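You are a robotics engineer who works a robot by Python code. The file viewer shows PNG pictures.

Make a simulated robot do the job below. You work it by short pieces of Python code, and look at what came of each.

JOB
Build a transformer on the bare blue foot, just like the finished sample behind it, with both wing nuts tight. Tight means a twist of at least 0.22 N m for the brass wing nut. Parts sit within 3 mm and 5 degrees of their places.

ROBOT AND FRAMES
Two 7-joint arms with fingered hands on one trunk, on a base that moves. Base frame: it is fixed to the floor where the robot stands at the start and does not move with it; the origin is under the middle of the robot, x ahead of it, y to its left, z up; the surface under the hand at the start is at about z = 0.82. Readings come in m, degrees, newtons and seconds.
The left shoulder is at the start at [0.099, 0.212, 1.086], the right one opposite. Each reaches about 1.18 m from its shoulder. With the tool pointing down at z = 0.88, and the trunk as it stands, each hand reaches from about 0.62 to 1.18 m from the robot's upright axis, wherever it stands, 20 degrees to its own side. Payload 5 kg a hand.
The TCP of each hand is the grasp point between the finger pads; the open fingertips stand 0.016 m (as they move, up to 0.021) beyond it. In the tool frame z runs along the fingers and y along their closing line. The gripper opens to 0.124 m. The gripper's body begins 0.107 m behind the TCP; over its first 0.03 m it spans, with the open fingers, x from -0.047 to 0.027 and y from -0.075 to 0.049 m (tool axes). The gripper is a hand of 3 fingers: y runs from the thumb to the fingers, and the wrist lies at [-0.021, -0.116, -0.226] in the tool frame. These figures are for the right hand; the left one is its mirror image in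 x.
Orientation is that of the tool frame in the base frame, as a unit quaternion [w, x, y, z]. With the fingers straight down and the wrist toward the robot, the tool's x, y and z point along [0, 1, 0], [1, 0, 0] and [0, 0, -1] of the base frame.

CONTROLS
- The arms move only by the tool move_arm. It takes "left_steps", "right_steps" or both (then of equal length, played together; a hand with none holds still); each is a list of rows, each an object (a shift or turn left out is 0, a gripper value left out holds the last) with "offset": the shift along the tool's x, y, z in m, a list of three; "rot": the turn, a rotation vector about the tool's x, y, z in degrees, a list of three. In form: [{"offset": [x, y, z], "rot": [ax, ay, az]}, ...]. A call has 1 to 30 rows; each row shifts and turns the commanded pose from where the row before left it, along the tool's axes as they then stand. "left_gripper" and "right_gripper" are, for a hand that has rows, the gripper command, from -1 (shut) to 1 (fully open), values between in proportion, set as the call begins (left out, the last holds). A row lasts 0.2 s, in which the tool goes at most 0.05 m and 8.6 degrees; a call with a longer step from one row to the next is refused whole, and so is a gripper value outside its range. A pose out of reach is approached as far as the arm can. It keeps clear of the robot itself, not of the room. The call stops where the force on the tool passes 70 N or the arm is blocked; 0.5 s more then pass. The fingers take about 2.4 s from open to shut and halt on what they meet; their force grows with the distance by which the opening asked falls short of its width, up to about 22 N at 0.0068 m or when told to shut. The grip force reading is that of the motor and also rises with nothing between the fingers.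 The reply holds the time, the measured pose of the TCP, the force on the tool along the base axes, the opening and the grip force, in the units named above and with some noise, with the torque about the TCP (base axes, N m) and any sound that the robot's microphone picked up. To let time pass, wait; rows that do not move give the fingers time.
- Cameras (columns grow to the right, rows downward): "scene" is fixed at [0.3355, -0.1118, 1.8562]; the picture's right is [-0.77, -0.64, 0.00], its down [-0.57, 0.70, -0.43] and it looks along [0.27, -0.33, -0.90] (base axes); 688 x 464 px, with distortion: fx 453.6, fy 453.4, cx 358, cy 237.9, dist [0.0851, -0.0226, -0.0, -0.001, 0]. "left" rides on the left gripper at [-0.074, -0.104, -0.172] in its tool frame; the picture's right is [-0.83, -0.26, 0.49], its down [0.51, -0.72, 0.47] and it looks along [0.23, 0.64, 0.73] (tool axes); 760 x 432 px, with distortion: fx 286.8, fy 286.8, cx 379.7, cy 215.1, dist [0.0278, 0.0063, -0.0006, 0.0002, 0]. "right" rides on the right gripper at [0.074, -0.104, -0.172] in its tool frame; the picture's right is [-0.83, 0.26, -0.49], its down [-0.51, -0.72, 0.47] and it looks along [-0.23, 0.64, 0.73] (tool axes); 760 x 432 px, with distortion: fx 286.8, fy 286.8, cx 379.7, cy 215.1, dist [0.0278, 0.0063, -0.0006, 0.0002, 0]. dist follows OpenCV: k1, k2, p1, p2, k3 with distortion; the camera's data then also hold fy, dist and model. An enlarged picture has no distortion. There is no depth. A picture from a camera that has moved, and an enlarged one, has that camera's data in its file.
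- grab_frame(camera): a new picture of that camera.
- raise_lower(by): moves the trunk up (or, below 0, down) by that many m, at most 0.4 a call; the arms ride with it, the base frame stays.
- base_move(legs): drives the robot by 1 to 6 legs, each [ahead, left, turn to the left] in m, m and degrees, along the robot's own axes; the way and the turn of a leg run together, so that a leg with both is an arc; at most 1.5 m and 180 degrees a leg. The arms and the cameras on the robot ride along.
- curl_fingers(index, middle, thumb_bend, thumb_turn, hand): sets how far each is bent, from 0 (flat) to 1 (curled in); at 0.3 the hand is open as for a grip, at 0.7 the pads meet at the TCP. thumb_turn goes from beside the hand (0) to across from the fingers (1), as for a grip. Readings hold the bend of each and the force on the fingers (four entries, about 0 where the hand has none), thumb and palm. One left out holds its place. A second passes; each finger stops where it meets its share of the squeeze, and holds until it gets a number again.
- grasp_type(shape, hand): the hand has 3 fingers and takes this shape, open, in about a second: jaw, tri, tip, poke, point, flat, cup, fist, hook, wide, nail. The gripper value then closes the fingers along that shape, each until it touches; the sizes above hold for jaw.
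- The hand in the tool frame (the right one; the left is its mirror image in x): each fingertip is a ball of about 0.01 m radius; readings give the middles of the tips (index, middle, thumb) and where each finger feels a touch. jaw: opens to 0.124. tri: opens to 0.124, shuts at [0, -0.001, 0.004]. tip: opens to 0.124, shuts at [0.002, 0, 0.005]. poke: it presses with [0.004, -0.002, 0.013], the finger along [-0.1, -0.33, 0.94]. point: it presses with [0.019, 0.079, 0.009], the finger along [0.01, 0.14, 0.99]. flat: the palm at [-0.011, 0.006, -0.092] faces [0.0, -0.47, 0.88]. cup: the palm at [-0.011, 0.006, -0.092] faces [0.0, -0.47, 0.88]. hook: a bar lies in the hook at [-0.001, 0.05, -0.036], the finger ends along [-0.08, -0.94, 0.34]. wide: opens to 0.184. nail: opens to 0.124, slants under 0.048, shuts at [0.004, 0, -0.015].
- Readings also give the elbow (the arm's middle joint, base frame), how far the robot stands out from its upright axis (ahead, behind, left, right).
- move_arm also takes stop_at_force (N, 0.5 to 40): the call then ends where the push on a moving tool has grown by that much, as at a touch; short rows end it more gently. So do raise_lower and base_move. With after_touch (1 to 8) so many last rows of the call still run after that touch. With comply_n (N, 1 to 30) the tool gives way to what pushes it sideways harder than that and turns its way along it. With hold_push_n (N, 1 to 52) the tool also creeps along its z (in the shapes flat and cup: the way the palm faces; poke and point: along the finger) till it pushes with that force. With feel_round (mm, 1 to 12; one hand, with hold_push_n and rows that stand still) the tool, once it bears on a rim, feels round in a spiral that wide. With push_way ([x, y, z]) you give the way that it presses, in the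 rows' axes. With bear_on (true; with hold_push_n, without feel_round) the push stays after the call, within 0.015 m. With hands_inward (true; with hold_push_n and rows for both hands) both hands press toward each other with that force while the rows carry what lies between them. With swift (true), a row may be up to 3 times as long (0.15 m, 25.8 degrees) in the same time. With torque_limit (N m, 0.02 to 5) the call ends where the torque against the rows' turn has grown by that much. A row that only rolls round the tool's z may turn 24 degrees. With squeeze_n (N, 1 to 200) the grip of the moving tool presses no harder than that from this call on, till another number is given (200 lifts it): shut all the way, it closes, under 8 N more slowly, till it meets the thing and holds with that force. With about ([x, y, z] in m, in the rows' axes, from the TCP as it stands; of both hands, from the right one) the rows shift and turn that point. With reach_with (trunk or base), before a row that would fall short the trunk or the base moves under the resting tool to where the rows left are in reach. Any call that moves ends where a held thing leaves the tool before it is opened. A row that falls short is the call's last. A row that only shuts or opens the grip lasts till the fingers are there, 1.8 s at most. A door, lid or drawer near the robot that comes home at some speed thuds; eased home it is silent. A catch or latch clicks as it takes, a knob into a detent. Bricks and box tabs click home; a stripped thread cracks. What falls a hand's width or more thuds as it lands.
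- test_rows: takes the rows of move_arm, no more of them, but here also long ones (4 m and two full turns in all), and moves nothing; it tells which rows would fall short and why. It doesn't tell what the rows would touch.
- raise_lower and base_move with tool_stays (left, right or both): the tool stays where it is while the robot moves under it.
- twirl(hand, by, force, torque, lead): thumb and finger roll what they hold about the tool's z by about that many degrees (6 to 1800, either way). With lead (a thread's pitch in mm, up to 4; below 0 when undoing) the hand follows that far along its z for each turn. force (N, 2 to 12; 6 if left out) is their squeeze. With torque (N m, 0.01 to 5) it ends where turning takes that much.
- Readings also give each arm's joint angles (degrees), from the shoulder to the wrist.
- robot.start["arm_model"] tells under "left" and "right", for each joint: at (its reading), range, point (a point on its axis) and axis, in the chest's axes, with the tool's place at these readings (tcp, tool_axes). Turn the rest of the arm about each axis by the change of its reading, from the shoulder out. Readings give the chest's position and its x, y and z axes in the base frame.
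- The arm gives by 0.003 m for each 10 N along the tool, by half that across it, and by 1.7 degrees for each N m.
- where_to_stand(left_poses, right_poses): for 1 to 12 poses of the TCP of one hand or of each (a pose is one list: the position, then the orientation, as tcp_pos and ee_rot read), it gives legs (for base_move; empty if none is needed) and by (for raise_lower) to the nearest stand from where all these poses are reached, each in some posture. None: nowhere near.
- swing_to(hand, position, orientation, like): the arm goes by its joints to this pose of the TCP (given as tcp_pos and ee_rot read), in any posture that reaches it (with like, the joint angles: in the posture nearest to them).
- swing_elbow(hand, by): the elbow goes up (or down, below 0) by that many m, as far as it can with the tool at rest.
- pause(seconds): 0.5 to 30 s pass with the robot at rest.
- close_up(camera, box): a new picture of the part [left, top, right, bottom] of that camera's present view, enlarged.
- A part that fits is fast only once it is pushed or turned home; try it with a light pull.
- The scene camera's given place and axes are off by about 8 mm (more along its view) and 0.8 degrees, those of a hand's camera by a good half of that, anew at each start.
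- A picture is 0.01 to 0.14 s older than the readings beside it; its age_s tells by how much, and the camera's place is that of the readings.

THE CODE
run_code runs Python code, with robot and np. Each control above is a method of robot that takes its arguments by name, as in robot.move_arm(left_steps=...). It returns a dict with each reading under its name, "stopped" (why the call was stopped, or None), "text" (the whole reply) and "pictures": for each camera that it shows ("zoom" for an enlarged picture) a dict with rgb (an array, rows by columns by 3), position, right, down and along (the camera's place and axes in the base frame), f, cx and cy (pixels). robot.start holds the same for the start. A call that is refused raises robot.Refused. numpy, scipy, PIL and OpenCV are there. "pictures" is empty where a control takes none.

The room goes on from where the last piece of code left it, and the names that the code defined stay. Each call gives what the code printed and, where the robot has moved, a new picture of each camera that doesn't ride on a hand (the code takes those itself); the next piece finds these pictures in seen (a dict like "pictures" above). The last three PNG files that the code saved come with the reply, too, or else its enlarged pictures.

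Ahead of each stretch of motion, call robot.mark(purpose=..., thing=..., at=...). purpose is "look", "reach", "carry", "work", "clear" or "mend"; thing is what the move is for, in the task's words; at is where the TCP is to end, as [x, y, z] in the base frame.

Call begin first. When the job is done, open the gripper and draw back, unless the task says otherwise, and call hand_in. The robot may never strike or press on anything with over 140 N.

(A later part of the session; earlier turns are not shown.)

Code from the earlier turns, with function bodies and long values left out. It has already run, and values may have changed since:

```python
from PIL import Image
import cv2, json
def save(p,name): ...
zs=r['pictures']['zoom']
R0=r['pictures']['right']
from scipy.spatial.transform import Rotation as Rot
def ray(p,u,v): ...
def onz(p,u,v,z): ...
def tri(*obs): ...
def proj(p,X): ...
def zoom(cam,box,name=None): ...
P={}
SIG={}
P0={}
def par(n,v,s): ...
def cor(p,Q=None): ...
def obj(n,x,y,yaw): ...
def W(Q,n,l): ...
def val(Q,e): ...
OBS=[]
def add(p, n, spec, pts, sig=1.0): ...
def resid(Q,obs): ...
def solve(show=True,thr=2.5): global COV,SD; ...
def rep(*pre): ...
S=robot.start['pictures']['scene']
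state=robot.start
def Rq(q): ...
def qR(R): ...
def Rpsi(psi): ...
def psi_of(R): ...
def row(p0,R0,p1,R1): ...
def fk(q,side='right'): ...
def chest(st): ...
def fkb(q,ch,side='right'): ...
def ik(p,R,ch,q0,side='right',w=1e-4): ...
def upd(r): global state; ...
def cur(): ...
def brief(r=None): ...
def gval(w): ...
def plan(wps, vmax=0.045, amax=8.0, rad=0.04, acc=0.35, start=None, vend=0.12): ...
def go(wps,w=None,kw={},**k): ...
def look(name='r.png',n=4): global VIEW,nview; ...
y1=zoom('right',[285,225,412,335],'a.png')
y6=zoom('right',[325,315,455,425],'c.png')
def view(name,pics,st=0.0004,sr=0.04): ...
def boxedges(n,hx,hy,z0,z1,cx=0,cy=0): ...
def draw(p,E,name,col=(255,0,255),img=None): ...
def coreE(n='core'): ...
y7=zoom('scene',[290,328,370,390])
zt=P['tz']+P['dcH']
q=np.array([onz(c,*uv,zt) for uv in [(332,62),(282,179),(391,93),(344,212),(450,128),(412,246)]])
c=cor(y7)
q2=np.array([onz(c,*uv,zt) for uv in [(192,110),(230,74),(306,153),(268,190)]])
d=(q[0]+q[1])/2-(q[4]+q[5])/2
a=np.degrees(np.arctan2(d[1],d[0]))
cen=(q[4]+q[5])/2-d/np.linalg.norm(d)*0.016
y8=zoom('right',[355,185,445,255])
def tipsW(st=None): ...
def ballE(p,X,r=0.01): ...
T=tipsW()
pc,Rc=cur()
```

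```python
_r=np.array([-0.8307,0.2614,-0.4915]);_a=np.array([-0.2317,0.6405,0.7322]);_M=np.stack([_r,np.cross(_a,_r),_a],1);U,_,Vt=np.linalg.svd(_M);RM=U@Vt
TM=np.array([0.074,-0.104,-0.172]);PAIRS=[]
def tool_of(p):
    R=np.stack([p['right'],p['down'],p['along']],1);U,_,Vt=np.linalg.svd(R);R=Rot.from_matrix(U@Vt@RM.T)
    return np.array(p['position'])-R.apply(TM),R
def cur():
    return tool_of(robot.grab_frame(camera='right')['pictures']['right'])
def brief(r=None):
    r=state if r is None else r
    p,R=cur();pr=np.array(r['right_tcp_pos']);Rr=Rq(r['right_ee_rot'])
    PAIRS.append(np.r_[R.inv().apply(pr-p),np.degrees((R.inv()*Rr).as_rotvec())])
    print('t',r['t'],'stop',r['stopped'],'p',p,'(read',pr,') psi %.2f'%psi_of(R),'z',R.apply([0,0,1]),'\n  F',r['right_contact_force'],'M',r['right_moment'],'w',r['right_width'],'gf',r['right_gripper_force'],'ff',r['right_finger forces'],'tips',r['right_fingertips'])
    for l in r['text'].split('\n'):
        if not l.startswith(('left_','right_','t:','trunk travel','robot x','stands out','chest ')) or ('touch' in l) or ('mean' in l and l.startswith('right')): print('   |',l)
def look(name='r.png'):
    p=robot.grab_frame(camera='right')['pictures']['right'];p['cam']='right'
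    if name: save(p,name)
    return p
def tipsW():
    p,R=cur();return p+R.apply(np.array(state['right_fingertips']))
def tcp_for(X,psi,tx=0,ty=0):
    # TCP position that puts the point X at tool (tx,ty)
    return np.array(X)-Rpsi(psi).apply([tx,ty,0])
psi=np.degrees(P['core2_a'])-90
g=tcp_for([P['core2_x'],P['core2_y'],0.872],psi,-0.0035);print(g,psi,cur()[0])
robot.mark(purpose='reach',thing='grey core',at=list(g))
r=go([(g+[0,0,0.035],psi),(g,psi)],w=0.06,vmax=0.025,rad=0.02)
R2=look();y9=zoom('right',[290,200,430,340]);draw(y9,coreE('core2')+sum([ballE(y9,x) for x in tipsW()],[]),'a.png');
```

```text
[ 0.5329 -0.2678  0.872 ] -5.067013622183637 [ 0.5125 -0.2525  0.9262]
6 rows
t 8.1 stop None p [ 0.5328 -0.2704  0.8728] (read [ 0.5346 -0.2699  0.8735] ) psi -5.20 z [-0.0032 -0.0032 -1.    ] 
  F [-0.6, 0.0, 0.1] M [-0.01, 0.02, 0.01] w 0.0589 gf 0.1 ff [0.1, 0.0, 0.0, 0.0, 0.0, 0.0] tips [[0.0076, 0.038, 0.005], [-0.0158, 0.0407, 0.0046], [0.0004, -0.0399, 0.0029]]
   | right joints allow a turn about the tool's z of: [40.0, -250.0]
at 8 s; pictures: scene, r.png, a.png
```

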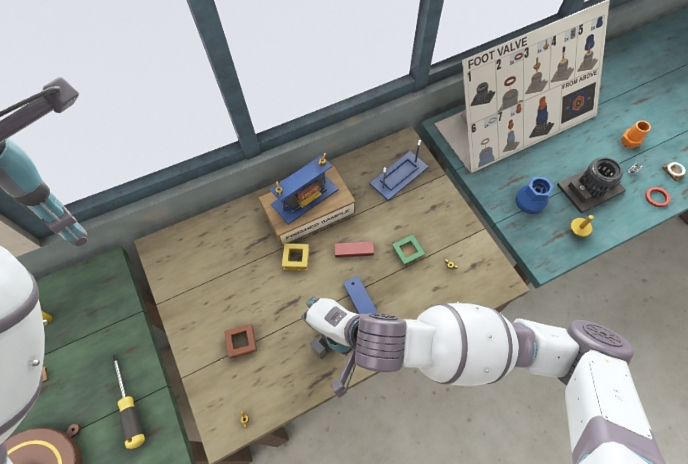

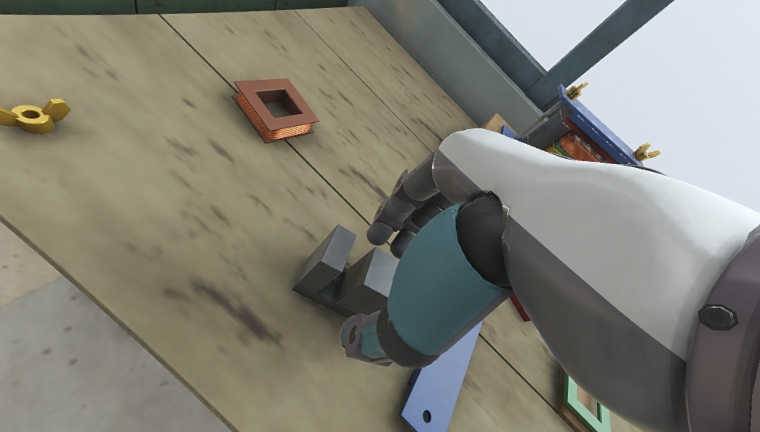

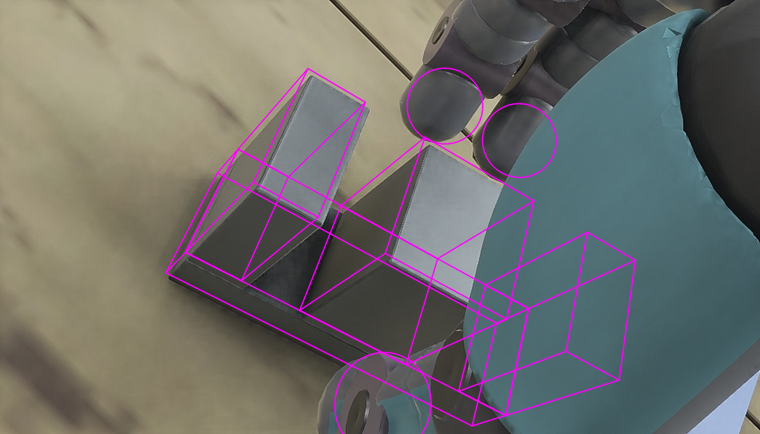

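```python
r=upd(robot.move_arm(right_steps=[{}],right_gripper=-1));brief(r);print(r['text'])
y10=zoom('right',[290,200,430,340]);draw(y10,coreE('core2')+sum([ballE(y10,x) for x in tipsW()],[]),'a.png');
y11=zoom('right',[505,75,675,185],'b.png')
```

```text
t 10.3 stop None p [ 0.5329 -0.2706  0.8724] (read [ 0.5347 -0.2701  0.8732] ) psi -5.21 z [-0.0025 -0.0034 -1.    ] 
  F [0.5, -0.2, -1.0] M [0.02, -0.04, -0.02] w 0.0287 gf 21.7 ff [12.6, 6.1, 0.0, 0.0, 18.0, 0.0] tips [[0.0092, 0.0228, 0.0052], [-0.0159, 0.0238, 0.0047], [0.0, -0.0232, 0.0029]]
   | right_mean force: [0.53, -0.06, 0.05]
   | right_touch: [[0.0086, 0.0169, 0.0056], [-0.0157, 0.0173, 0.004], [0.0002, -0.0155, 0.0026]]
   | right joints allow a turn about the tool's z of: [40.0, -250.0]
t: 10.3
left_tcp_pos: [0.808, -0.0956, 1.379]
left_ee_rot: [0.001, 0.707, 0.708, 0.002]
left_contact_force: [-0.2, 0.3, -0.7]
left_mean force: [0.19, 0.24, 0.0]
left_moment: [-0.02, -0.01, 0.0]
left_width: 0.1237
left_gripper_force: 0.1
left_shape: jaw
left_bend: [0.3, 0.3, 0.3, 0.97]
left_finger forces: [0.1, 0.0, 0.1, 0.0, 0.0, 0.0]
left_fingertips: [[-0.0091, 0.072, 0.0037], [0.0161, 0.0711, 0.005], [-0.0001, -0.0717, 0.0021]]
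left_joint angles: [110.3, 1.0, -40.4, 77.3, 33.8, -115.0, 43.7]
left_elbow: [0.541, 0.1959, 1.2911]
right_tcp_pos: [0.5347, -0.2701, 0.8732]
right_ee_rot: [-0.001, 0.739, 0.674, -0.002]
right_contact_force: [0.5, -0.2, -1.0]
right_mean force: [0.53, -0.06, 0.05]
right_moment: [0.02, -0.04, -0.02]
right_width: 0.0287
right_gripper_force: 21.7
right_shape: jaw
right_bend: [0.61, 0.61, 0.61, 1.0]
right_finger forces: [12.6, 6.1, 0.0, 0.0, 18.0, 0.0]
right_fingertips: [[0.0092, 0.0228, 0.0052], [-0.0159, 0.0238, 0.0047], [0.0, -0.0232, 0.0029]]
right_touch: [[0.0086, 0.0169, 0.0056], [-0.0157, 0.0173, 0.004], [0.0002, -0.0155, 0.0026]]
right_joint angles: [23.9, 46.3, -14.5, 136.5, 22.5, -87.2, 44.5]
right_elbow: [0.0967, -0.5534, 0.9483]
right joints allow a turn about the tool's z of: [40.0, -250.0]
trunk travel left (down, up): [-0.475, 0.088]
robot x, y, heading: [-0.0016, 0.0013, -0.0]
stands out: [0.903, 0.26, 0.293, 0.646]
chest position: [0.0416, -0.0006, 1.2929]
chest axes: [[0.9209, 0.0, -0.3898], [0.0, 1.0, 0.0001], [0.3898, -0.0001, 0.9209]]
at 10 s; pictures: scene, a.png, b.png
```

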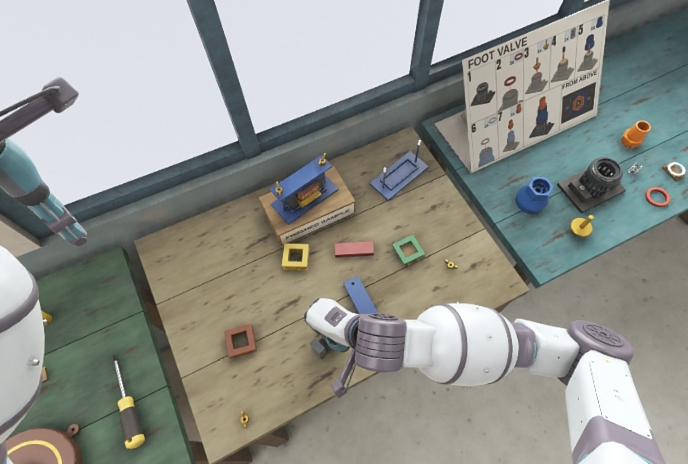

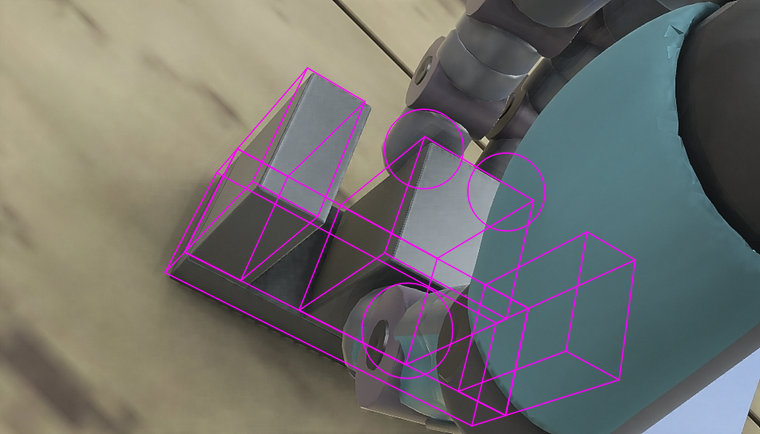

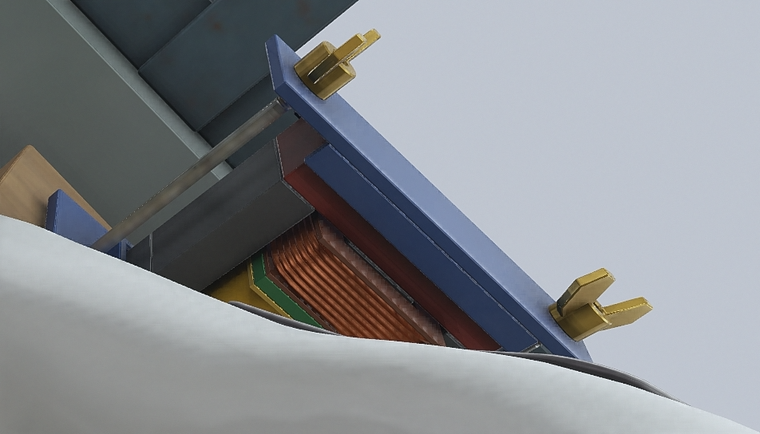

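```python
y9['view']='v2';view('v2',[y9,R2],0.001,0.06)
for v in ('v0','v1'):
    for i in range(3): SIG[f'{v}_t{i}']=0.001;SIG[f'{v}_r{i}']=np.radians(0.06)
save(y10,'b.png')
pg,Rg=cur()
psi=np.degrees(P['foot_a'])-90
g=tcp_for([P['foot_x'],P['foot_y'],0.99],psi,-0.002)
robot.mark(purpose='carry',thing='grey core',at=[g[0],g[1],0.878])
r=go([(pg+[0.003,-0.002,0.06],-5.2),((0.63,-0.58,0.995),-7),(g,psi)],vmax=0.04,rad=0.05,acc=0.25)
R3=look()
```

```text
17 rows
t 14.8 stop None p [ 0.6819 -0.7223  0.9886] (read [ 0.6831 -0.7232  0.9889] ) psi -7.96 z [ 0.0006 -0.0009 -1.    ] 
  F [0.0, 0.5, -10.5] M [0.04, 0.03, 0.02] w 0.0271 gf 21.5 ff [11.9, 5.5, 0.1, 0.0, 17.4, 0.0] tips [[0.0092, 0.0228, 0.0052], [-0.0159, 0.0243, 0.0055], [-0.0002, -0.0242, 0.0022]]
   | right_touch: [[0.0088, 0.0161, 0.0046], [-0.016, 0.0159, 0.0053], [-0.0002, -0.0158, 0.0023]]
   | right joints allow a turn about the tool's z of: [90.0, -100.0]
at 15 s; pictures: scene, b.png, r.png
```

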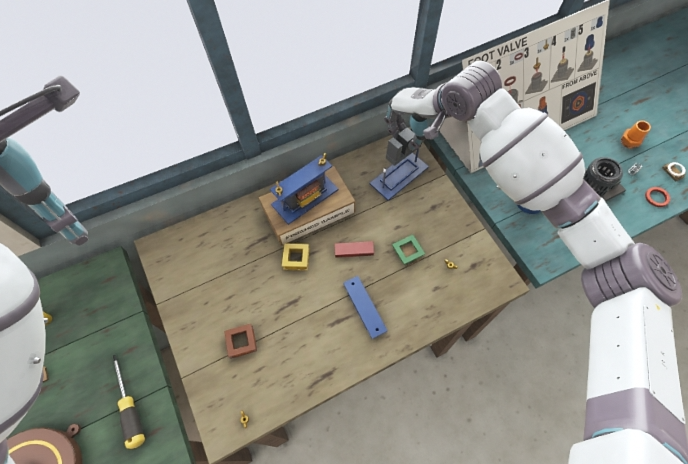

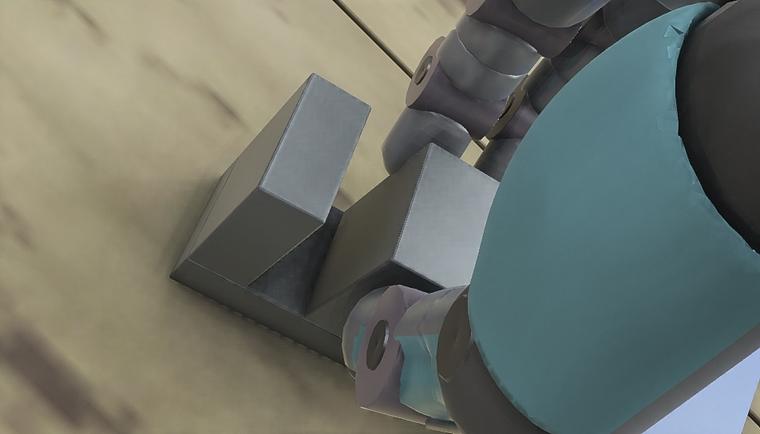

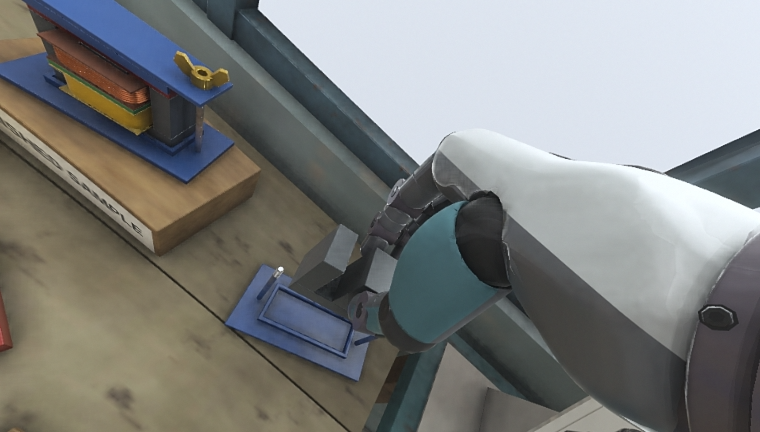

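```python
w1=zoom('right',[215,255,385,390],'a.png')
w2=zoom('right',[280,215,410,315],'b.png')
w3=zoom('scene',[355,120,445,205],'c.png')
```

```text
at 15 s; pictures: a.png, b.png, c.png
```

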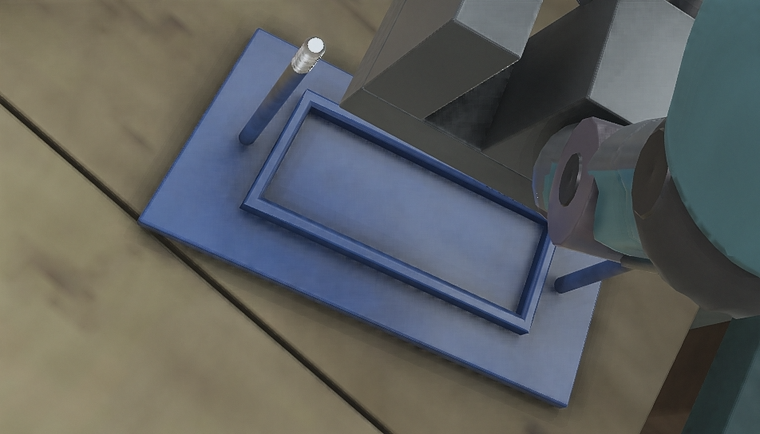

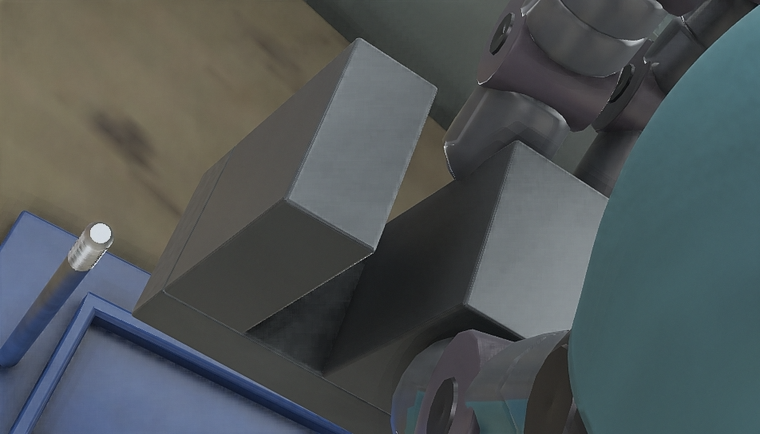

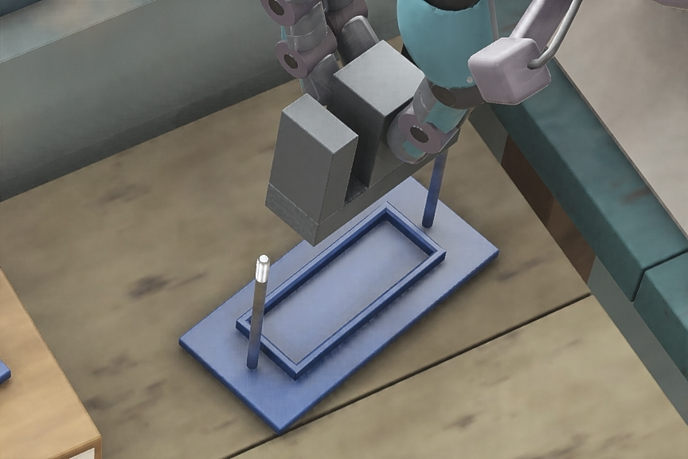

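```python
def Robj(Q,n):
    a=Q[n+'_a'];c,s=np.cos(a),np.sin(a);R=np.array([[c,-s,0],[s,c,0],[0,0,1]])
    if n+'_r0' in Q: R=cv2.Rodrigues(np.array([Q[n+'_r0'],Q[n+'_r1'],0.]))[0]@R
    return R
def W(Q,n,l):
    return np.array([Q[n+'_x'],Q[n+'_y'],Q['tz']+Q.get(n+'_z',0)])+Robj(Q,n)@np.array(l,float)
def held(n,x,y,z,yaw,st=3):
    obj(n,x,y,yaw);par(n+'_z',z-P['tz'],0.02);par(n+'_r0',0,np.radians(st));par(n+'_r1',0,np.radians(st))
view('v3',[w1,w2,R3],0.001,0.06)
y10['view']='v2'
add(y10,'core2',('dcL','dcD','dcH'),[(313,72),(259,187)])
add(y10,'core2',('dcO','dcD','dcH'),[(371,105),(324,223)])
add(y10,'core2',('dcC','dcD','dcH'),[(430,142),(393,261)])
add(y10,'core2',('dcL','dcD',0),[(169,276)])
add(y10,'core2',('dcC','dcD','dcB'),[(304,316)])
add(w1,'foot',('dfL','dfW','dfT'),[(259,28),(138,220),(567,405)])
add(w1,'foot',('dpL','dpW','dpH'),[(307,90),(245,203),(529,330)])
add(w1,'foot',('dsX',0,'dfT'),[(246,138),(562,285)],2)
add(w1,'foot',('dsX',0,'dsH'),[(316,45)])
add(w2,'foot',('dsX',0,'dsH'),[(100,233)])
add(w2,'foot',('dpL','dpW','dpH'),[(89,292)])
add(w2,'foot',('dfL','dfW','dfT'),[(24,210)])
add(w3,'foot',('dfL','dfW','dfT'),[(179,340),(499,251),(281,430)])
add(w3,'foot',('dpL','dpW','dpH'),[(236,321),(388,201),(446,252),(296,374)])
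add(w3,'foot',('dsX',0,'dsH'),[(264,259)])
held('hc',0.682,-0.724,0.9343,82.1)
add(w2,'hc',('dcL','dcD','dcH'),[(359,37),(286,199)])
add(w2,'hc',('dcO','dcD','dcH'),[(438,88),(374,251)])
add(w2,'hc',('dcC','dcD','dcH'),[(517,139),(465,305)])
add(w2,'hc',('dcL','dcD',0),[(132,313)])
add(w2,'hc',('dcC','dcD','dcB'),[(324,375)])
add(w2,'hc',('dcO','dcD','dcB'),[(246,333)])
add(w3,'hc',('dcL','dcD','dcH'),[(281,110),(334,153)])
add(w3,'hc',('dcO','dcD','dcH'),[(305,93),(358,136)])
add(w3,'hc',('dcC','dcD','dcH'),[(333,74),(383,40),(385,117)])
add(w3,'hc',('dcL','dcD',0),[(265,204),(314,246)])
solve();rep('scene','right','v0','v1','v2','v3','tz','core','foot','hc','dc','df','dp','ds')
```

```text
rms 0.736033347653659
 off left smp ('dfL', 'dfW', 'dfT') [694. 208.] [0.5533 2.6222]
 off scene smp ('dbL', 'dbW', 'dsbH') [203. 293.] [-2.23   -1.2314]
 off right core2 ('dcL', 'dcD', 0) [238. 163.] [ 0.9584 -2.6141]
 off right core2 ('dcC', 'dcD', 'dcB') [364. 195.] [ 3.5469 -1.1453]
 off right core2 ('dcO', 'dcD', 'dcB') [271. 273.] [-3.8926  0.7189]
scene_t0=-1.1(2.9) scene_r0=0.32(0.07) scene_t1=-4.5(3.0) scene_r1=0.50(0.08) scene_t2=-0.7(3.0) scene_r2=-0.16(0.11)
right_t0=2.2(2.8) right_r0=0.38(0.09) right_t1=-0.6(2.7) right_r1=0.50(0.08) right_t2=0.3(2.7) right_r2=-0.23(0.10)
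v0_t0=0.0(0.7) v0_r0=-0.03(0.05) v0_t1=-0.3(0.7) v0_r1=-0.03(0.05) v0_t2=-0.2(0.7) v0_r2=0.05(0.04)
v1_t0=-0.6(0.7) v1_r0=0.02(0.05) v1_t1=-0.6(0.7) v1_r1=-0.04(0.05) v1_t2=0.9(0.6) v1_r2=-0.02(0.04)
v2_t0=0.7(0.7) v2_r0=-0.01(0.06) v2_t1=0.7(0.7) v2_r1=-0.00(0.06) v2_t2=-0.5(0.7) v2_r2=0.01(0.06)
v3_t0=-0.0(0.8) v3_r0=0.01(0.05) v3_t1=0.1(0.8) v3_r1=0.05(0.05) v3_t2=-0.2(0.7) v3_r2=-0.04(0.05)
tz=820.0(2.9)
core_x=499.8(2.7) core_y=-229.7(2.8) core_a=83.92(0.16) core2_x=533.1(2.7) core2_y=-271.4(2.8) core2_a=85.00(0.20)
foot_x=684.0(2.9) foot_y=-723.8(2.9) foot_a=82.44(0.14)
hc_x=680.9(2.8) hc_y=-719.8(2.9) hc_a=82.48(0.22) hc_z=114.2(0.8) hc_r0=4.64(0.18) hc_r1=-0.21(0.17)
dcL=47.7(0.1) dcD=15.7(0.1) dcH=63.3(0.3) dcO=32.3(0.1) dcC=15.8(0.1) dcB=16.6(0.3)
dfL=77.5(0.2) dfW=35.6(0.1) dfT=6.7(0.8) dfl=1.2(0.3)
dpL=52.9(0.2) dpW=20.9(0.1) dpH=13.9(0.8)
dsX=62.0(0.2) dsH=98.5(0.8) dsbH=92.2(0.9)
at 15 s; pictures: none, as the robot has not moved
```

```python
def split(R,near=None):
    # R = tilt * Rpsi(psi)
    z=R.apply([0,0,1]);ax=np.cross([0,0,-1],z);s=np.linalg.norm(ax)
    tv=ax/s*np.arctan2(s,-z[2]) if s>1e-9 else np.zeros(3)
    a=psi_of(Rot.from_rotvec(-tv)*R)
    if near is not None: a+=360*round((near-a)/360)
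    return a,np.degrees(tv[:2])
def join(a,tv): return Rot.from_rotvec(np.radians([tv[0],tv[1],0]))*Rpsi(a)
def plan(wps,vmax=0.045,amax=8.0,rad=0.04,acc=0.35,start=None,vend=0.12):
    p0,R0=cur() if start is None else start
    a0,t0=split(R0)
    pts=[np.r_[p0,a0,t0]]
    for p,a in wps:
        if isinstance(a,Rot): a,t=split(a,pts[-1][3])
        else: t=[0,0]
        pts.append(np.r_[np.array(p,float),a,t])
    dense=[pts[0]]
    for i in range(1,len(pts)-1):
        A,B,C=pts[i-1],pts[i],pts[i+1]
        la=max(np.linalg.norm((B-A)[:3]),1e-6);lc=max(np.linalg.norm((C-B)[:3]),1e-6)
        s=B+(A-B)*min(rad/la,0.5);e=B+(C-B)*min(rad/lc,0.5)
        for t in np.linspace(0,1,15): dense.append((1-t)**2*s+2*t*(1-t)*B+t*t*e)
    dense.append(pts[-1]);dense=np.array(dense)
    d=np.diff(dense,axis=0);c=np.maximum(np.linalg.norm(d[:,:3],axis=1)/vmax,np.linalg.norm(d[:,3:],axis=1)/amax)+1e-9
    s=np.r_[0,np.cumsum(c)];L=s[-1]
    n=1
    while True:
        k=np.arange(n);v=np.minimum(1,np.minimum((k+1)*acc,vend+(n-1-k)*acc))
        if v.sum()>=L: break
        n+=1
    ss=np.cumsum(v)*L/v.sum()
    Q=np.stack([np.interp(ss,s,dense[:,j]) for j in range(6)],1)
    rows=[];p,R=p0,R0
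    for q in Q:
        R1=join(q[3],q[4:]);rows.append(row(p,R,q[:3],R1));p,R=q[:3],R1
    return rows
def place_pose(n,X,yaw,tool=None):
    # tool pose that brings the held object n to X (bottom middle), level, with that yaw
    pt,Rt=cur() if tool is None else tool
    Ro=Rot.from_matrix(Robj(P,n));po=W(P,n,(0,0,0))
    D=Rot.from_euler('z',yaw)*Ro.inv()
    return np.array(X)+D.apply(pt-po),D*Rt
pt,Rt=place_pose('hc',W(P,'foot',(0,0,P['dpH']+0.008)),P['foot_a']);print(pt,split(Rt),cur()[0])
robot.mark(purpose='carry',thing='grey core',at=list(pt-[0,0,0.015]))
r=go([(pt+[0,0,0.065],Rt),(pt,Rt)],vmax=0.02,rad=0.01,amax=3)
w4=zoom('right',[255,210,425,375],'a.png')
w5=zoom('scene',[355,130,440,205],'c.png')
```

```text
[ 0.6852 -0.7219  0.8964] (np.float64(-7.995576359221556), array([-4.6909,  0.1755])) [ 0.6819 -0.7223  0.9886]
8 rows
t 16.7 stop None p [ 0.6851 -0.7218  0.8952] (read [ 0.6859 -0.7217  0.8955] ) psi -7.95 z [-0.0044 -0.0778 -0.997 ] 
  F [-0.5, 0.2, -11.2] M [0.0, -0.02, -0.01] w 0.0271 gf 22.0 ff [12.0, 5.5, 0.0, 0.1, 17.4, 0.0] tips [[0.0092, 0.0228, 0.0052], [-0.0159, 0.0243, 0.0055], [-0.0002, -0.0242, 0.0022]]
   | right_touch: [[0.0093, 0.0161, 0.0054], [-0.0167, 0.0154, 0.0035], [0.0004, -0.0162, 0.0033]]
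   | right joints allow a turn about the tool's z of: [200.0, -120.0]
at 17 s; pictures: scene, a.png, c.png
```

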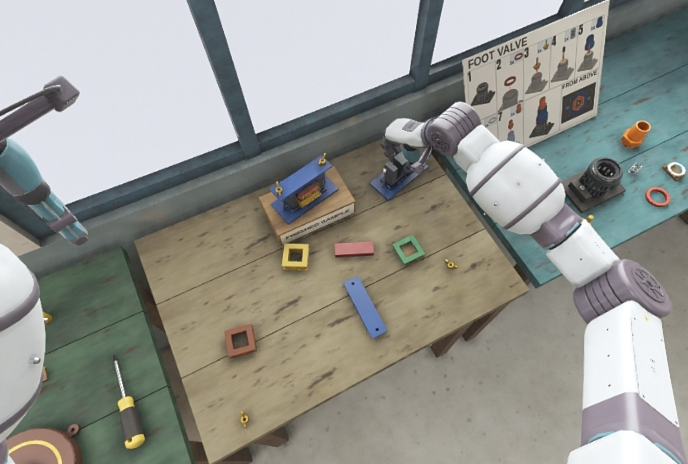

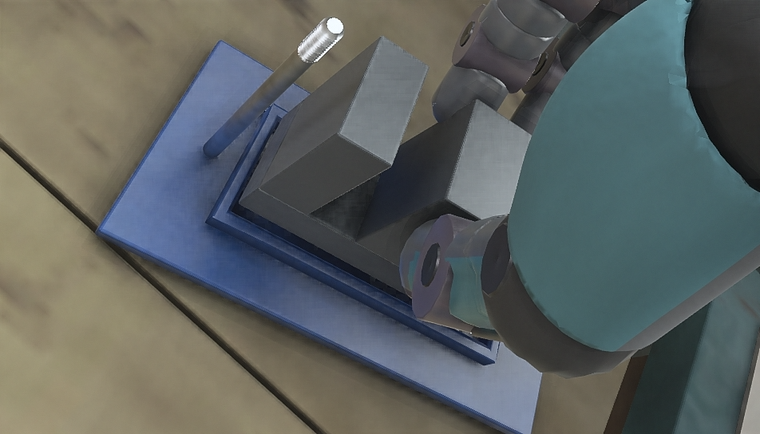

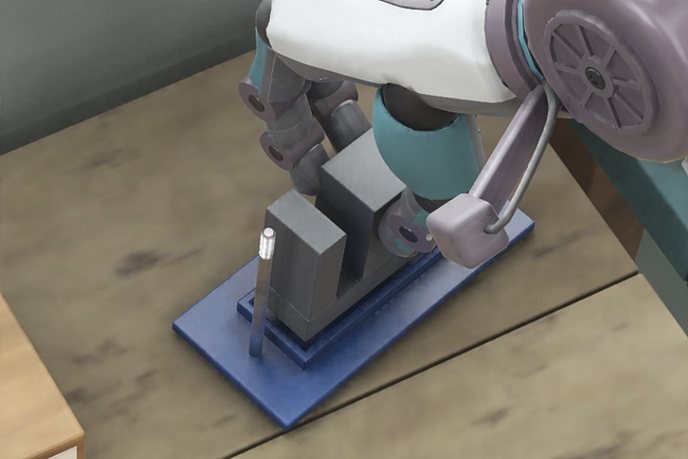

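```python
view('v4',[w4],0.001,0.06)
add(w4,'foot',('dfL','dfW','dfT'),[(220,40),(97,231)])
add(w4,'foot',('dpL','dpW','dpH'),[(271,103),(210,216),(497,361)])
add(w4,'foot',('dsX',0,'dsH'),[(335,26)])
add(w5,'foot',('dfL','dfW','dfT'),[(173,324),(535,224),(287,427)])
add(w5,'foot',('dpL','dpW','dpH'),[(237,302),(305,363)])
add(w5,'foot',('dsX',0,'dsH'),[(269,232)])
held('hc2',0.684,-0.724,0.841,82.4)
add(w4,'hc2',('dcL','dcD','dcH'),[(382,36),(339,134)])
add(w4,'hc2',('dcO','dcD','dcH'),[(427,67),(390,165)])
add(w4,'hc2',('dcC','dcD','dcH'),[(477,98),(446,199)])
add(w4,'hc2',('dcL','dcD',0),[(238,203)])
add(w4,'hc2',('dcC','dcD','dcB'),[(355,241)])
add(w4,'hc2',('dcO','dcD','dcB'),[(309,216)])
add(w5,'hc2',('dcL','dcD','dcH'),[(266,208),(320,254)])
add(w5,'hc2',('dcO','dcD','dcH'),[(293,189),(347,235)])
add(w5,'hc2',('dcC','dcD','dcH'),[(321,167),(376,213)])
add(w5,'hc2',('dcL','dcD',0),[(307,342)])
solve();rep('right','v4','tz','foot','hc2')
pt,Rt=place_pose('hc2',W(P,'foot',(0,0,P['dfT'])),P['foot_a']);print(pt,split(Rt),cur()[0],split(cur()[1]))
```

```text
rms 0.7503879153646349
 off left smp ('dfL', 'dfW', 'dfT') [694. 208.] [0.5686 2.7091]
 off scene smp ('dbL', 'dbW', 'dsbH') [203. 293.] [-2.1961 -1.2739]
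 off right core2 ('dcL', 'dcD', 0) [238. 163.] [ 1.0057 -2.6537]
 off right core2 ('dcC', 'dcD', 'dcB') [364. 195.] [ 3.5602 -1.1398]
 off right core2 ('dcO', 'dcD', 'dcB') [271. 273.] [-3.9572  0.6918]
 off right foot ('dpL', 'dpW', 'dpH') [497. 361.] [-2.6419  1.4347]
right_t0=2.4(2.7) right_r0=0.39(0.09) right_t1=-0.5(2.7) right_r1=0.49(0.08) right_t2=0.5(2.7) right_r2=-0.24(0.09)
v4_t0=-0.4(0.7) v4_r0=0.01(0.06) v4_t1=-0.1(0.7) v4_r1=0.00(0.06) v4_t2=-0.1(0.6) v4_r2=-0.05(0.06)
tz=819.9(2.9)
foot_x=684.3(2.8) foot_y=-723.9(2.8) foot_a=82.52(0.12)
hc2_x=683.2(2.8) hc2_y=-722.4(2.8) hc2_a=82.59(0.31) hc2_z=20.3(0.9) hc2_r0=1.75(0.26) hc2_r1=0.46(0.25)
[ 0.6858 -0.7216  0.8814] (np.float64(-8.057188415732028), array([-6.211, -0.201])) [ 0.6851 -0.7218  0.8952] (np.float64(-7.96682259029908), array([-4.4624,  0.2508]))
at 17 s; pictures: none, as the robot has not moved
```

```python
p0,R0_=cur();Rt=join(-8.05,[-4.9,0.0])
robot.mark(purpose='carry',thing='grey core',at=[0.686,-0.7228,0.881])
r=go([((0.6861,-0.7228,0.892),Rt),((0.6861,-0.7228,0.876),Rt)],vmax=0.003,rad=0.001,amax=2,acc=1,vend=1,kw=dict(stop_at_force=8))
w6=zoom('right',[255,200,425,365],'a.png')
w7=zoom('scene',[355,130,440,205],'c.png')
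```

```text
7 rows
t 18.6 stop stopped in row 7 (right hand): the force on the tool changed by as much as was asked; the commanded pose now lies on the row's line, as far along as the tool got p [ 0.687  -0.7228  0.8873] (read [ 0.6872 -0.7235  0.886 ] ) psi -8.10 z [ 0.0027 -0.0824 -0.9966] 
  F [-1.6, -3.4, -7.6] M [0.07, -0.03, 0.02] w 0.0267 gf 22.5 ff [12.0, 6.1, 0.1, 0.0, 18.5, 0.0] tips [[0.0078, 0.023, 0.0046], [-0.0159, 0.0243, 0.0055], [0.0001, -0.0231, 0.0032]]
   | right_touch: [[0.0074, 0.0159, 0.0049], [-0.0165, 0.0165, 0.0039], [-0.0003, -0.0157, 0.0033]]
   | right joints allow a turn about the tool's z of: [110.0, -120.0]
   | stopped in row 7 (right hand): the force on the tool changed by as much as was asked; the commanded pose now lies on the row's line, as far along as the tool got
at 19 s; pictures: scene, a.png, c.png
```

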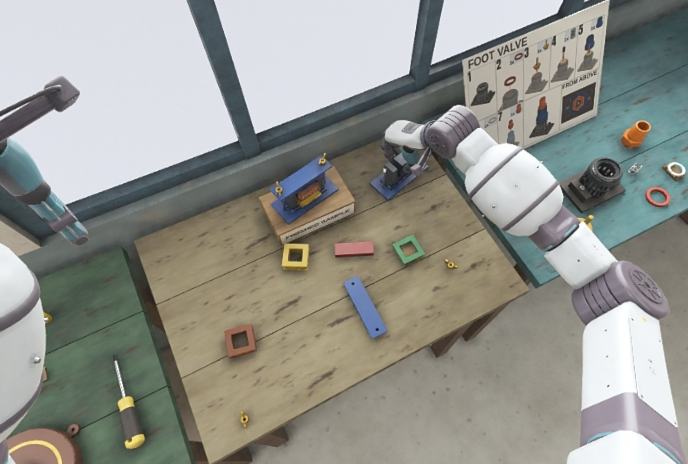

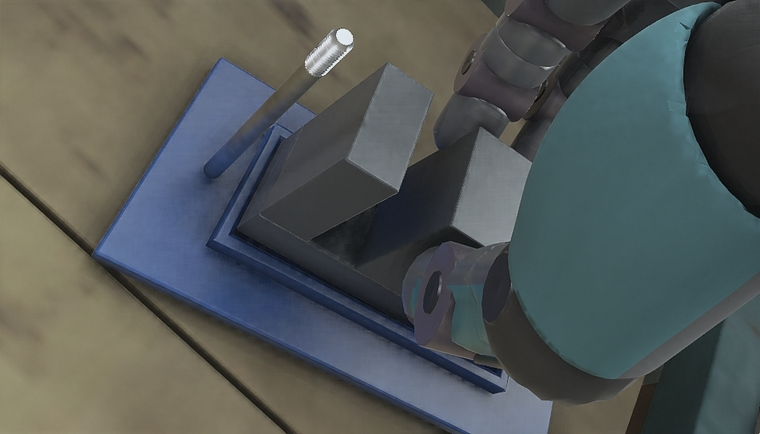

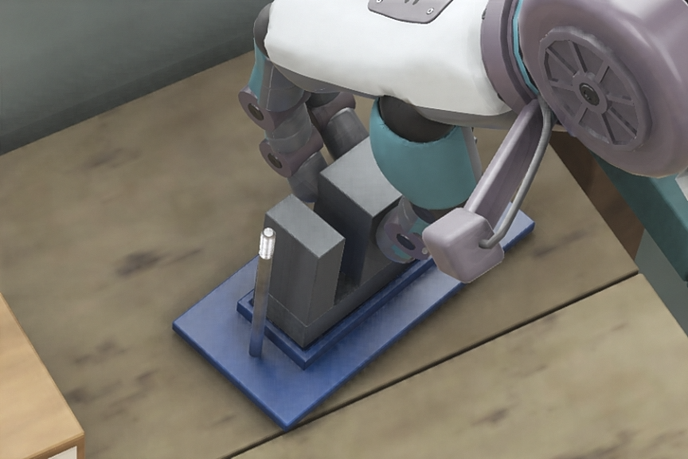

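```python
view('v5',[w6],0.001,0.06)
add(w6,'foot',('dfL','dfW','dfT'),[(221,57),(93,252)])
add(w6,'foot',('dpL','dpW','dpH'),[(274,123),(211,238),(507,388)])
add(w6,'foot',('dsX',0,'dsH'),[(344,37)])
held('hc3',0.684,-0.724,0.833,82.4)
add(w6,'hc3',('dcL','dcD','dcH'),[(388,62),(346,159)])
add(w6,'hc3',('dcO','dcD','dcH'),[(432,94),(397,191)])
add(w6,'hc3',('dcC','dcD','dcH'),[(480,126),(451,227)])
add(w6,'hc3',('dcL','dcD',0),[(237,228)])
add(w6,'hc3',('dcC','dcD','dcB'),[(355,268)])
add(w6,'hc3',('dcO','dcD','dcB'),[(310,241)])
add(w7,'hc3',('dcL','dcD','dcH'),[(265,213),(319,258)])
add(w7,'hc3',('dcO','dcD','dcH'),[(291,194),(345,239)])
add(w7,'hc3',('dcC','dcD','dcH'),[(318,172),(372,218)])
add(w7,'hc3',('dcL','dcD',0),[(304,347)])
def solve(show=True,thr=2.5,last=30):
    names=list(P);s=np.array([SIG[n] for n in names]);x0=np.array([P0[n] for n in names])
    # sparse numeric jacobian: only the observations that a parameter touches
    dep={n:[] for n in names}
    for i,o in enumerate(OBS):
        pre=[o['p']['cam']+'_',o['n']+'_']+([o['p']['view']+'_'] if 'view' in o['p'] else [])
        ex=' '.join(e for e in o['spec'] if isinstance(e,str))
        toks=set(ex.replace('+',' ').replace('-',' ').replace('*',' ').split())
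        for n in names:
            if n=='tz' or n in toks or any(n.startswith(q) for q in pre): dep[n].append(i)
    x=(np.array([P[n] for n in names])-x0)/s
    for it in range(12):
        Q=dict(zip(names,x0+x*s));r=resid(Q,OBS);J=np.zeros((len(OBS),2,len(names)))
        for j,n in enumerate(names):
            if not dep[n]: continue
            h=1e-6;Q[n]+=h;J[dep[n],:,j]=(resid(Q,[OBS[i] for i in dep[n]])-r[dep[n]])/h*s[j];Q[n]-=h
        w=(1+(r**2).sum(1)/4)**-0.25
        A=(J*w[:,None,None]).reshape(-1,len(names));b=(r*w[:,None]).ravel()
        H=A.T@A+np.eye(len(names));dx=-np.linalg.solve(H,A.T@b+x);x+=dx
        if np.abs(dx*s).max()<1e-5: break
    P.update(zip(names,x0+x*s))
    global SD,COV
    COV=np.linalg.inv(H)*np.outer(s,s);SD=dict(zip(names,np.sqrt(np.diag(COV))))
    r=resid(P,OBS)
    if show:
        print('rms',np.sqrt((r**2).mean()),'last',np.sqrt((r[-last:]**2).mean()))
        for o,e in list(zip(OBS,r))[-last:]:
            if np.linalg.norm(e)>thr: print(' off',o['p']['cam'],o['n'],o['spec'],o['uv'],e)
solve();rep('v5','tz','foot','hc3')
def inF(X,n='foot'): return Robj(P,n).T@(np.array(X)-W(P,n,(0,0,0)))*1000
for sx in(1,-1):
    for sy in (1,-1): print(inF(W(P,'hc3',(sx*.048,sy*.016,0))))
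print(inF(W(P,'hc3',(0,0,P['dcH']))))
```

```text
rms 0.7650977009483128 last 0.8626690898305434
 off right foot ('dpL', 'dpW', 'dpH') [507. 388.] [-2.4704  1.903 ]
v5_t0=-0.5(0.6) v5_r0=-0.01(0.06) v5_t1=-0.6(0.6) v5_r1=0.03(0.06) v5_t2=-0.8(0.6) v5_r2=-0.00(0.06)
tz=820.0(2.9)
foot_x=684.7(2.8) foot_y=-723.4(2.7) foot_a=82.57(0.12)
hc3_x=685.6(2.8) hc3_y=-723.5(2.7) hc3_a=82.52(0.32) hc3_z=10.7(0.9) hc3_r0=3.28(0.26) hc3_r1=0.82(0.25)
[47.9811 15.0614 13.6318]
[ 47.9753 -16.9311  12.941 ]
[-47.874   15.1928   8.3603]
[-47.8798 -16.7998   7.6695]
[-3.417  -2.2293 73.672 ]
at 19 s; pictures: none, as the robot has not moved
```

```python
def rectify(p,n,z,xr,yr,s=10):
    # top view of the plane z (object frame), s px per mm; x to the right, y up
    xs=np.arange(xr[0],xr[1],1/s);ys=np.arange(yr[1],yr[0],-1/s);X,Y=np.meshgrid(xs,ys)
    L=np.stack([X.ravel()/1000,Y.ravel()/1000,np.full(X.size,z)],1)
    Xw=W(P,n,(0,0,0))+L@Robj(P,n).T
    uv=proj(cor(p),Xw).astype(np.float32)
    im=cv2.remap(p['rgb'],uv[:,0].reshape(X.shape),uv[:,1].reshape(X.shape),cv2.INTER_CUBIC)
    return im,xs,ys
def grid(im,xs,ys,gx,gy,col=(255,255,0)):
    im=im.copy()
    for x in gx:
        i=int(np.argmin(abs(xs-x)));im[::4,i]=col
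    for y in gy:
        i=int(np.argmin(abs(ys-y)));im[i,::4]=col
    return im
im,xs,ys=rectify(w1,'foot',P['dpH'],(-58,58),(-26,26),8);im=np.clip(im*1.6,0,255).astype(np.uint8)
Image.fromarray(grid(im,xs,ys,[-48,48],[-16,16])).save('a.png')
w8=zoom('right',[285,235,345,305]);w8['view']='v5'
Image.fromarray(np.clip(w8['rgb']*1.7,0,255).astype(np.uint8)).save('b.png')
w9=zoom('scene',[378,168,408,196]);Image.fromarray(np.clip(w9['rgb']*1.5,0,255).astype(np.uint8)).save('c.png')
```

```text
at 19 s; pictures: a.png, b.png, c.png
```

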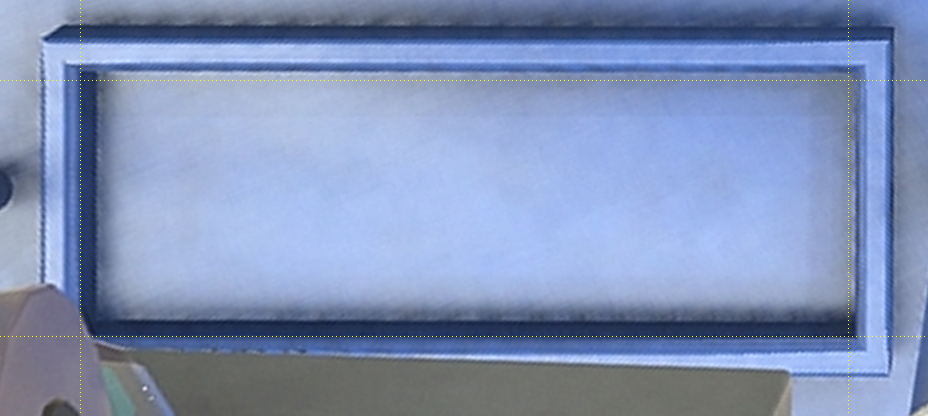

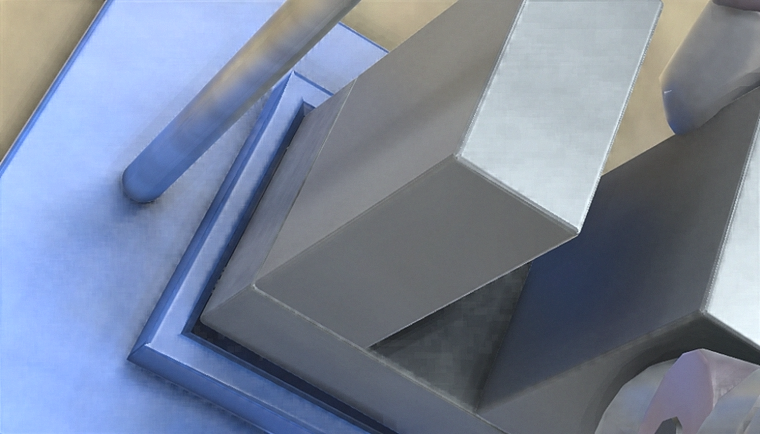

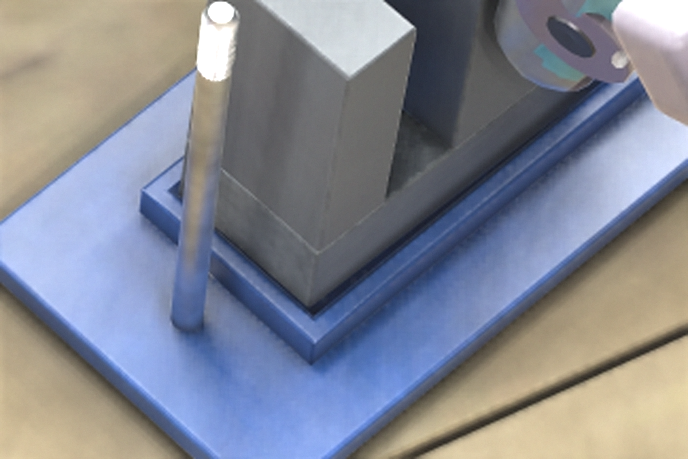

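```python
def rel(steps,**kw):
    # steps: shifts in base axes (m), optional turn (deg, base axes)
    p,R=cur();rows=[]
    for s in steps:
        d=np.array(s[:3],float);R1=Rot.from_rotvec(np.radians(s[3:6]))*R if len(s)>3 else R
        rows.append(row(p,R,p+d,R1));p,R=p+d,R1
    r=upd(robot.move_arm(right_steps=rows,**kw));brief(r);return r
r=rel([(-0.0008,0,0.0003),(-0.0007,0.0002,0),(0,0.0003,-0.002),(0,0.0004,-0.002),(0,0.0004,-0.002),(0,0,-0.002),(0,0,-0.002),(0,0,-0.002)],stop_at_force=12)
w6b=zoom('right',[255,200,425,365],'a.png')
w7b=zoom('scene',[355,130,440,205],'c.png')
```

```text
t 20.8 stop stopped in row 8 (right hand): the force on the tool changed by as much as was asked; the commanded pose now lies on the row's line, as far along as the tool got p [ 0.6846 -0.7211  0.8823] (read [ 0.686  -0.721   0.8821] ) psi -8.12 z [ 0.001  -0.0839 -0.9965] 
  F [0.7, -0.8, -6.2] M [-0.03, -0.09, 0.03] w 0.0267 gf 21.8 ff [12.2, 6.9, 0.0, 0.1, 18.6, 0.0] tips [[0.0078, 0.023, 0.0046], [-0.0162, 0.0235, 0.0034], [0.0001, -0.0231, 0.0032]]
   | right_touch: [[0.008, 0.0159, 0.0053], [-0.0163, 0.0171, 0.0041], [0.0001, -0.0158, 0.0029]]
   | right joints allow a turn about the tool's z of: [110.0, -120.0]
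   | stopped in row 8 (right hand): the force on the tool changed by as much as was asked; the commanded pose now lies on the row's line, as far along as the tool got
at 21 s; pictures: scene, a.png, c.png
```

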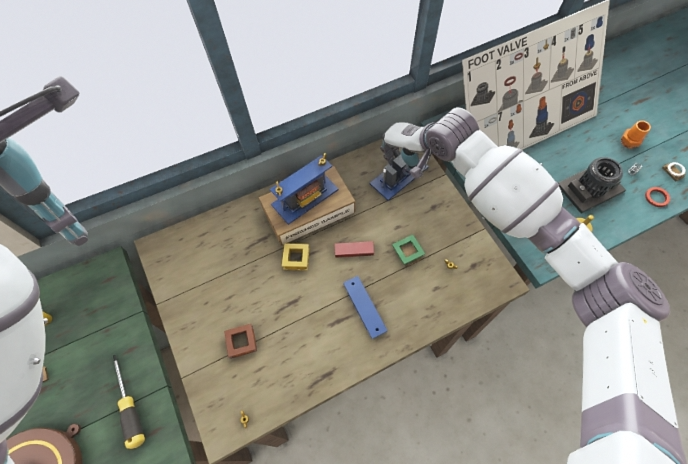

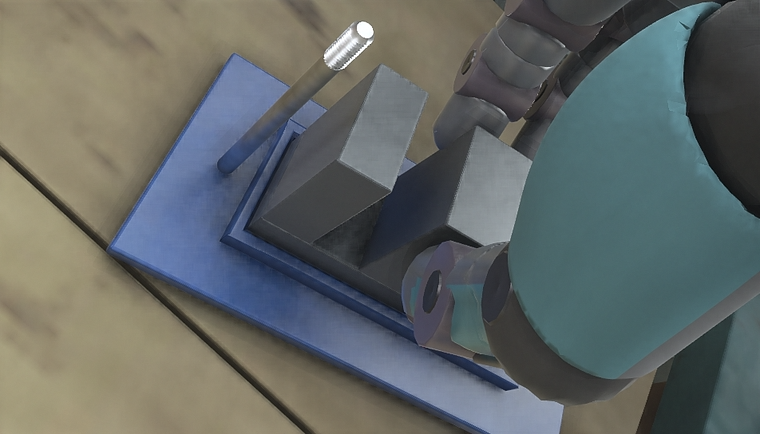

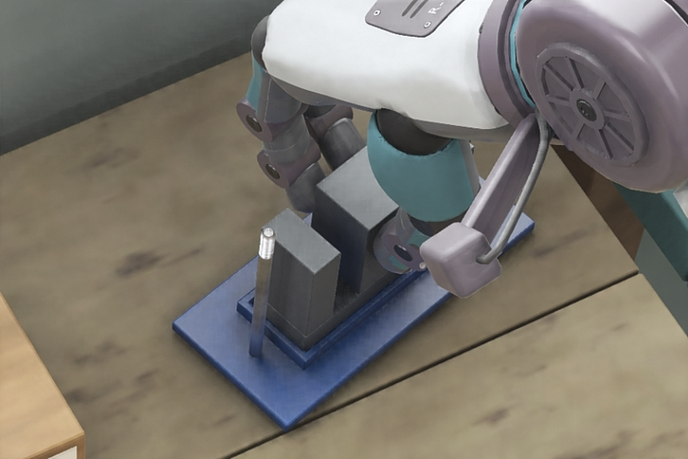

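```python
view('v6',[w6b],0.001,0.06)
add(w6b,'foot',('dfL','dfW','dfT'),[(234,52),(109,247)])
add(w6b,'foot',('dpL','dpW','dpH'),[(288,118),(225,233)])
add(w6b,'foot',('dsX',0,'dsH'),[(364,29)])
held('hc4',0.684,-0.724,0.827,82.4)
add(w6b,'hc4',('dcL','dcD','dcH'),[(381,64),(338,161)])
add(w6b,'hc4',('dcO','dcD','dcH'),[(427,93),(390,190)])
add(w6b,'hc4',('dcC','dcD','dcH'),[(477,125),(447,225)])
add(w6b,'hc4',('dcC','dcD','dcB'),[(359,270)])
add(w6b,'hc4',('dcO','dcD','dcB'),[(313,245)])
add(w7b,'hc4',('dcL','dcD','dcH'),[(315,273)])
add(w7b,'hc4',('dcO','dcD','dcH'),[(288,208),(341,253)])
add(w7b,'hc4',('dcC','dcD','dcH'),[(315,185),(368,231)])
solve(last=15);rep('hc4','foot','dfT')
for sx in(1,-1):
    for sy in (1,-1): print(inF(W(P,'hc4',(sx*.048,sy*.016,0))))
```

```text
rms 0.7668945688869411 last 0.8051447348985834
hc4_x=683.8(2.8) hc4_y=-723.8(2.7) hc4_a=82.56(0.33) hc4_z=7.4(0.9) hc4_r0=-0.20(0.33) hc4_r1=1.15(0.33)
foot_x=684.6(2.7) foot_y=-723.4(2.7) foot_a=82.54(0.11)
dfT=6.7(0.7)
[47.5241 16.7025  7.3808]
[ 47.5369 -15.2914   6.7564]
[-48.4741  16.6525   7.9715]
[-48.4612 -15.3414   7.347 ]
at 21 s; pictures: none, as the robot has not moved
```

```python
zb=P['tz']+P['smp_z']
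print('box top',[onz(cor(zs),*uv,zb)[:2] for uv in [(140,230),(440,103),(523,245),(222,382)]])
Sc=seen['scene'];Sc['cam']='scene';c=cor(S)
print('table',[onz(c,*uv,P['tz'])[:2] for uv in [(135,241),(412,127),(528,292),(209,463)]])
print('poster foot',[onz(c,*uv,P['tz']) for uv in [(474,174),(597,118),(434,123)]])
o,d=ray(c,461,57);print([o+d*(z-o[2])/d[2] for z in (1.0,1.05,1.1,1.15)])
o,d=ray(c,609,1);print([o+d*(z-o[2])/d[2] for z in (1.0,1.05,1.1,1.15)])
print('sill/window',tri((c,240,160),(cor(R0),333,122)),tri((c,256,133),(cor(R0),357,110)),tri((c,423,84),(cor(R3),235,35)))
print(tri((c,412,127),(cor(w1),700,303)))
```

```text
box top [array([ 0.8935, -0.4128]), array([ 0.8124, -0.6051]), array([ 0.7031, -0.5577]), array([ 0.7809, -0.3691])]
table [array([ 1.0697, -0.148 ]), array([ 0.7577, -0.8799]), array([ 0.2483, -0.6569]), array([0.5614, 0.0692])]
poster foot [array([ 0.5322, -0.8586,  0.82  ]), array([ 0.3694, -1.2381,  0.82  ]), array([ 0.7176, -0.9318,  0.82  ])]
[array([ 0.7225, -1.006 ,  1.    ]), array([ 0.7002, -0.954 ,  1.05  ]), array([ 0.6778, -0.902 ,  1.1   ]), array([ 0.6554, -0.85  ,  1.15  ])]
[array([ 0.529 , -1.4214,  1.    ]), array([ 0.5179, -1.3452,  1.05  ]), array([ 0.5068, -1.2689,  1.1   ]), array([ 0.4957, -1.1927,  1.15  ])]
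sill/window (array([ 1.041 , -0.4784,  0.8345]), [0.2, 0.2]) (array([ 0.9916, -0.5188,  0.943 ]), [3.9, 3.9]) (array([ 0.6131, -0.6562,  1.1929]), [43.5, 43.5])
(array([ 0.562 , -0.546 ,  1.2877]), [12.5, 12.5])
at 21 s; pictures: none, as the robot has not moved
```

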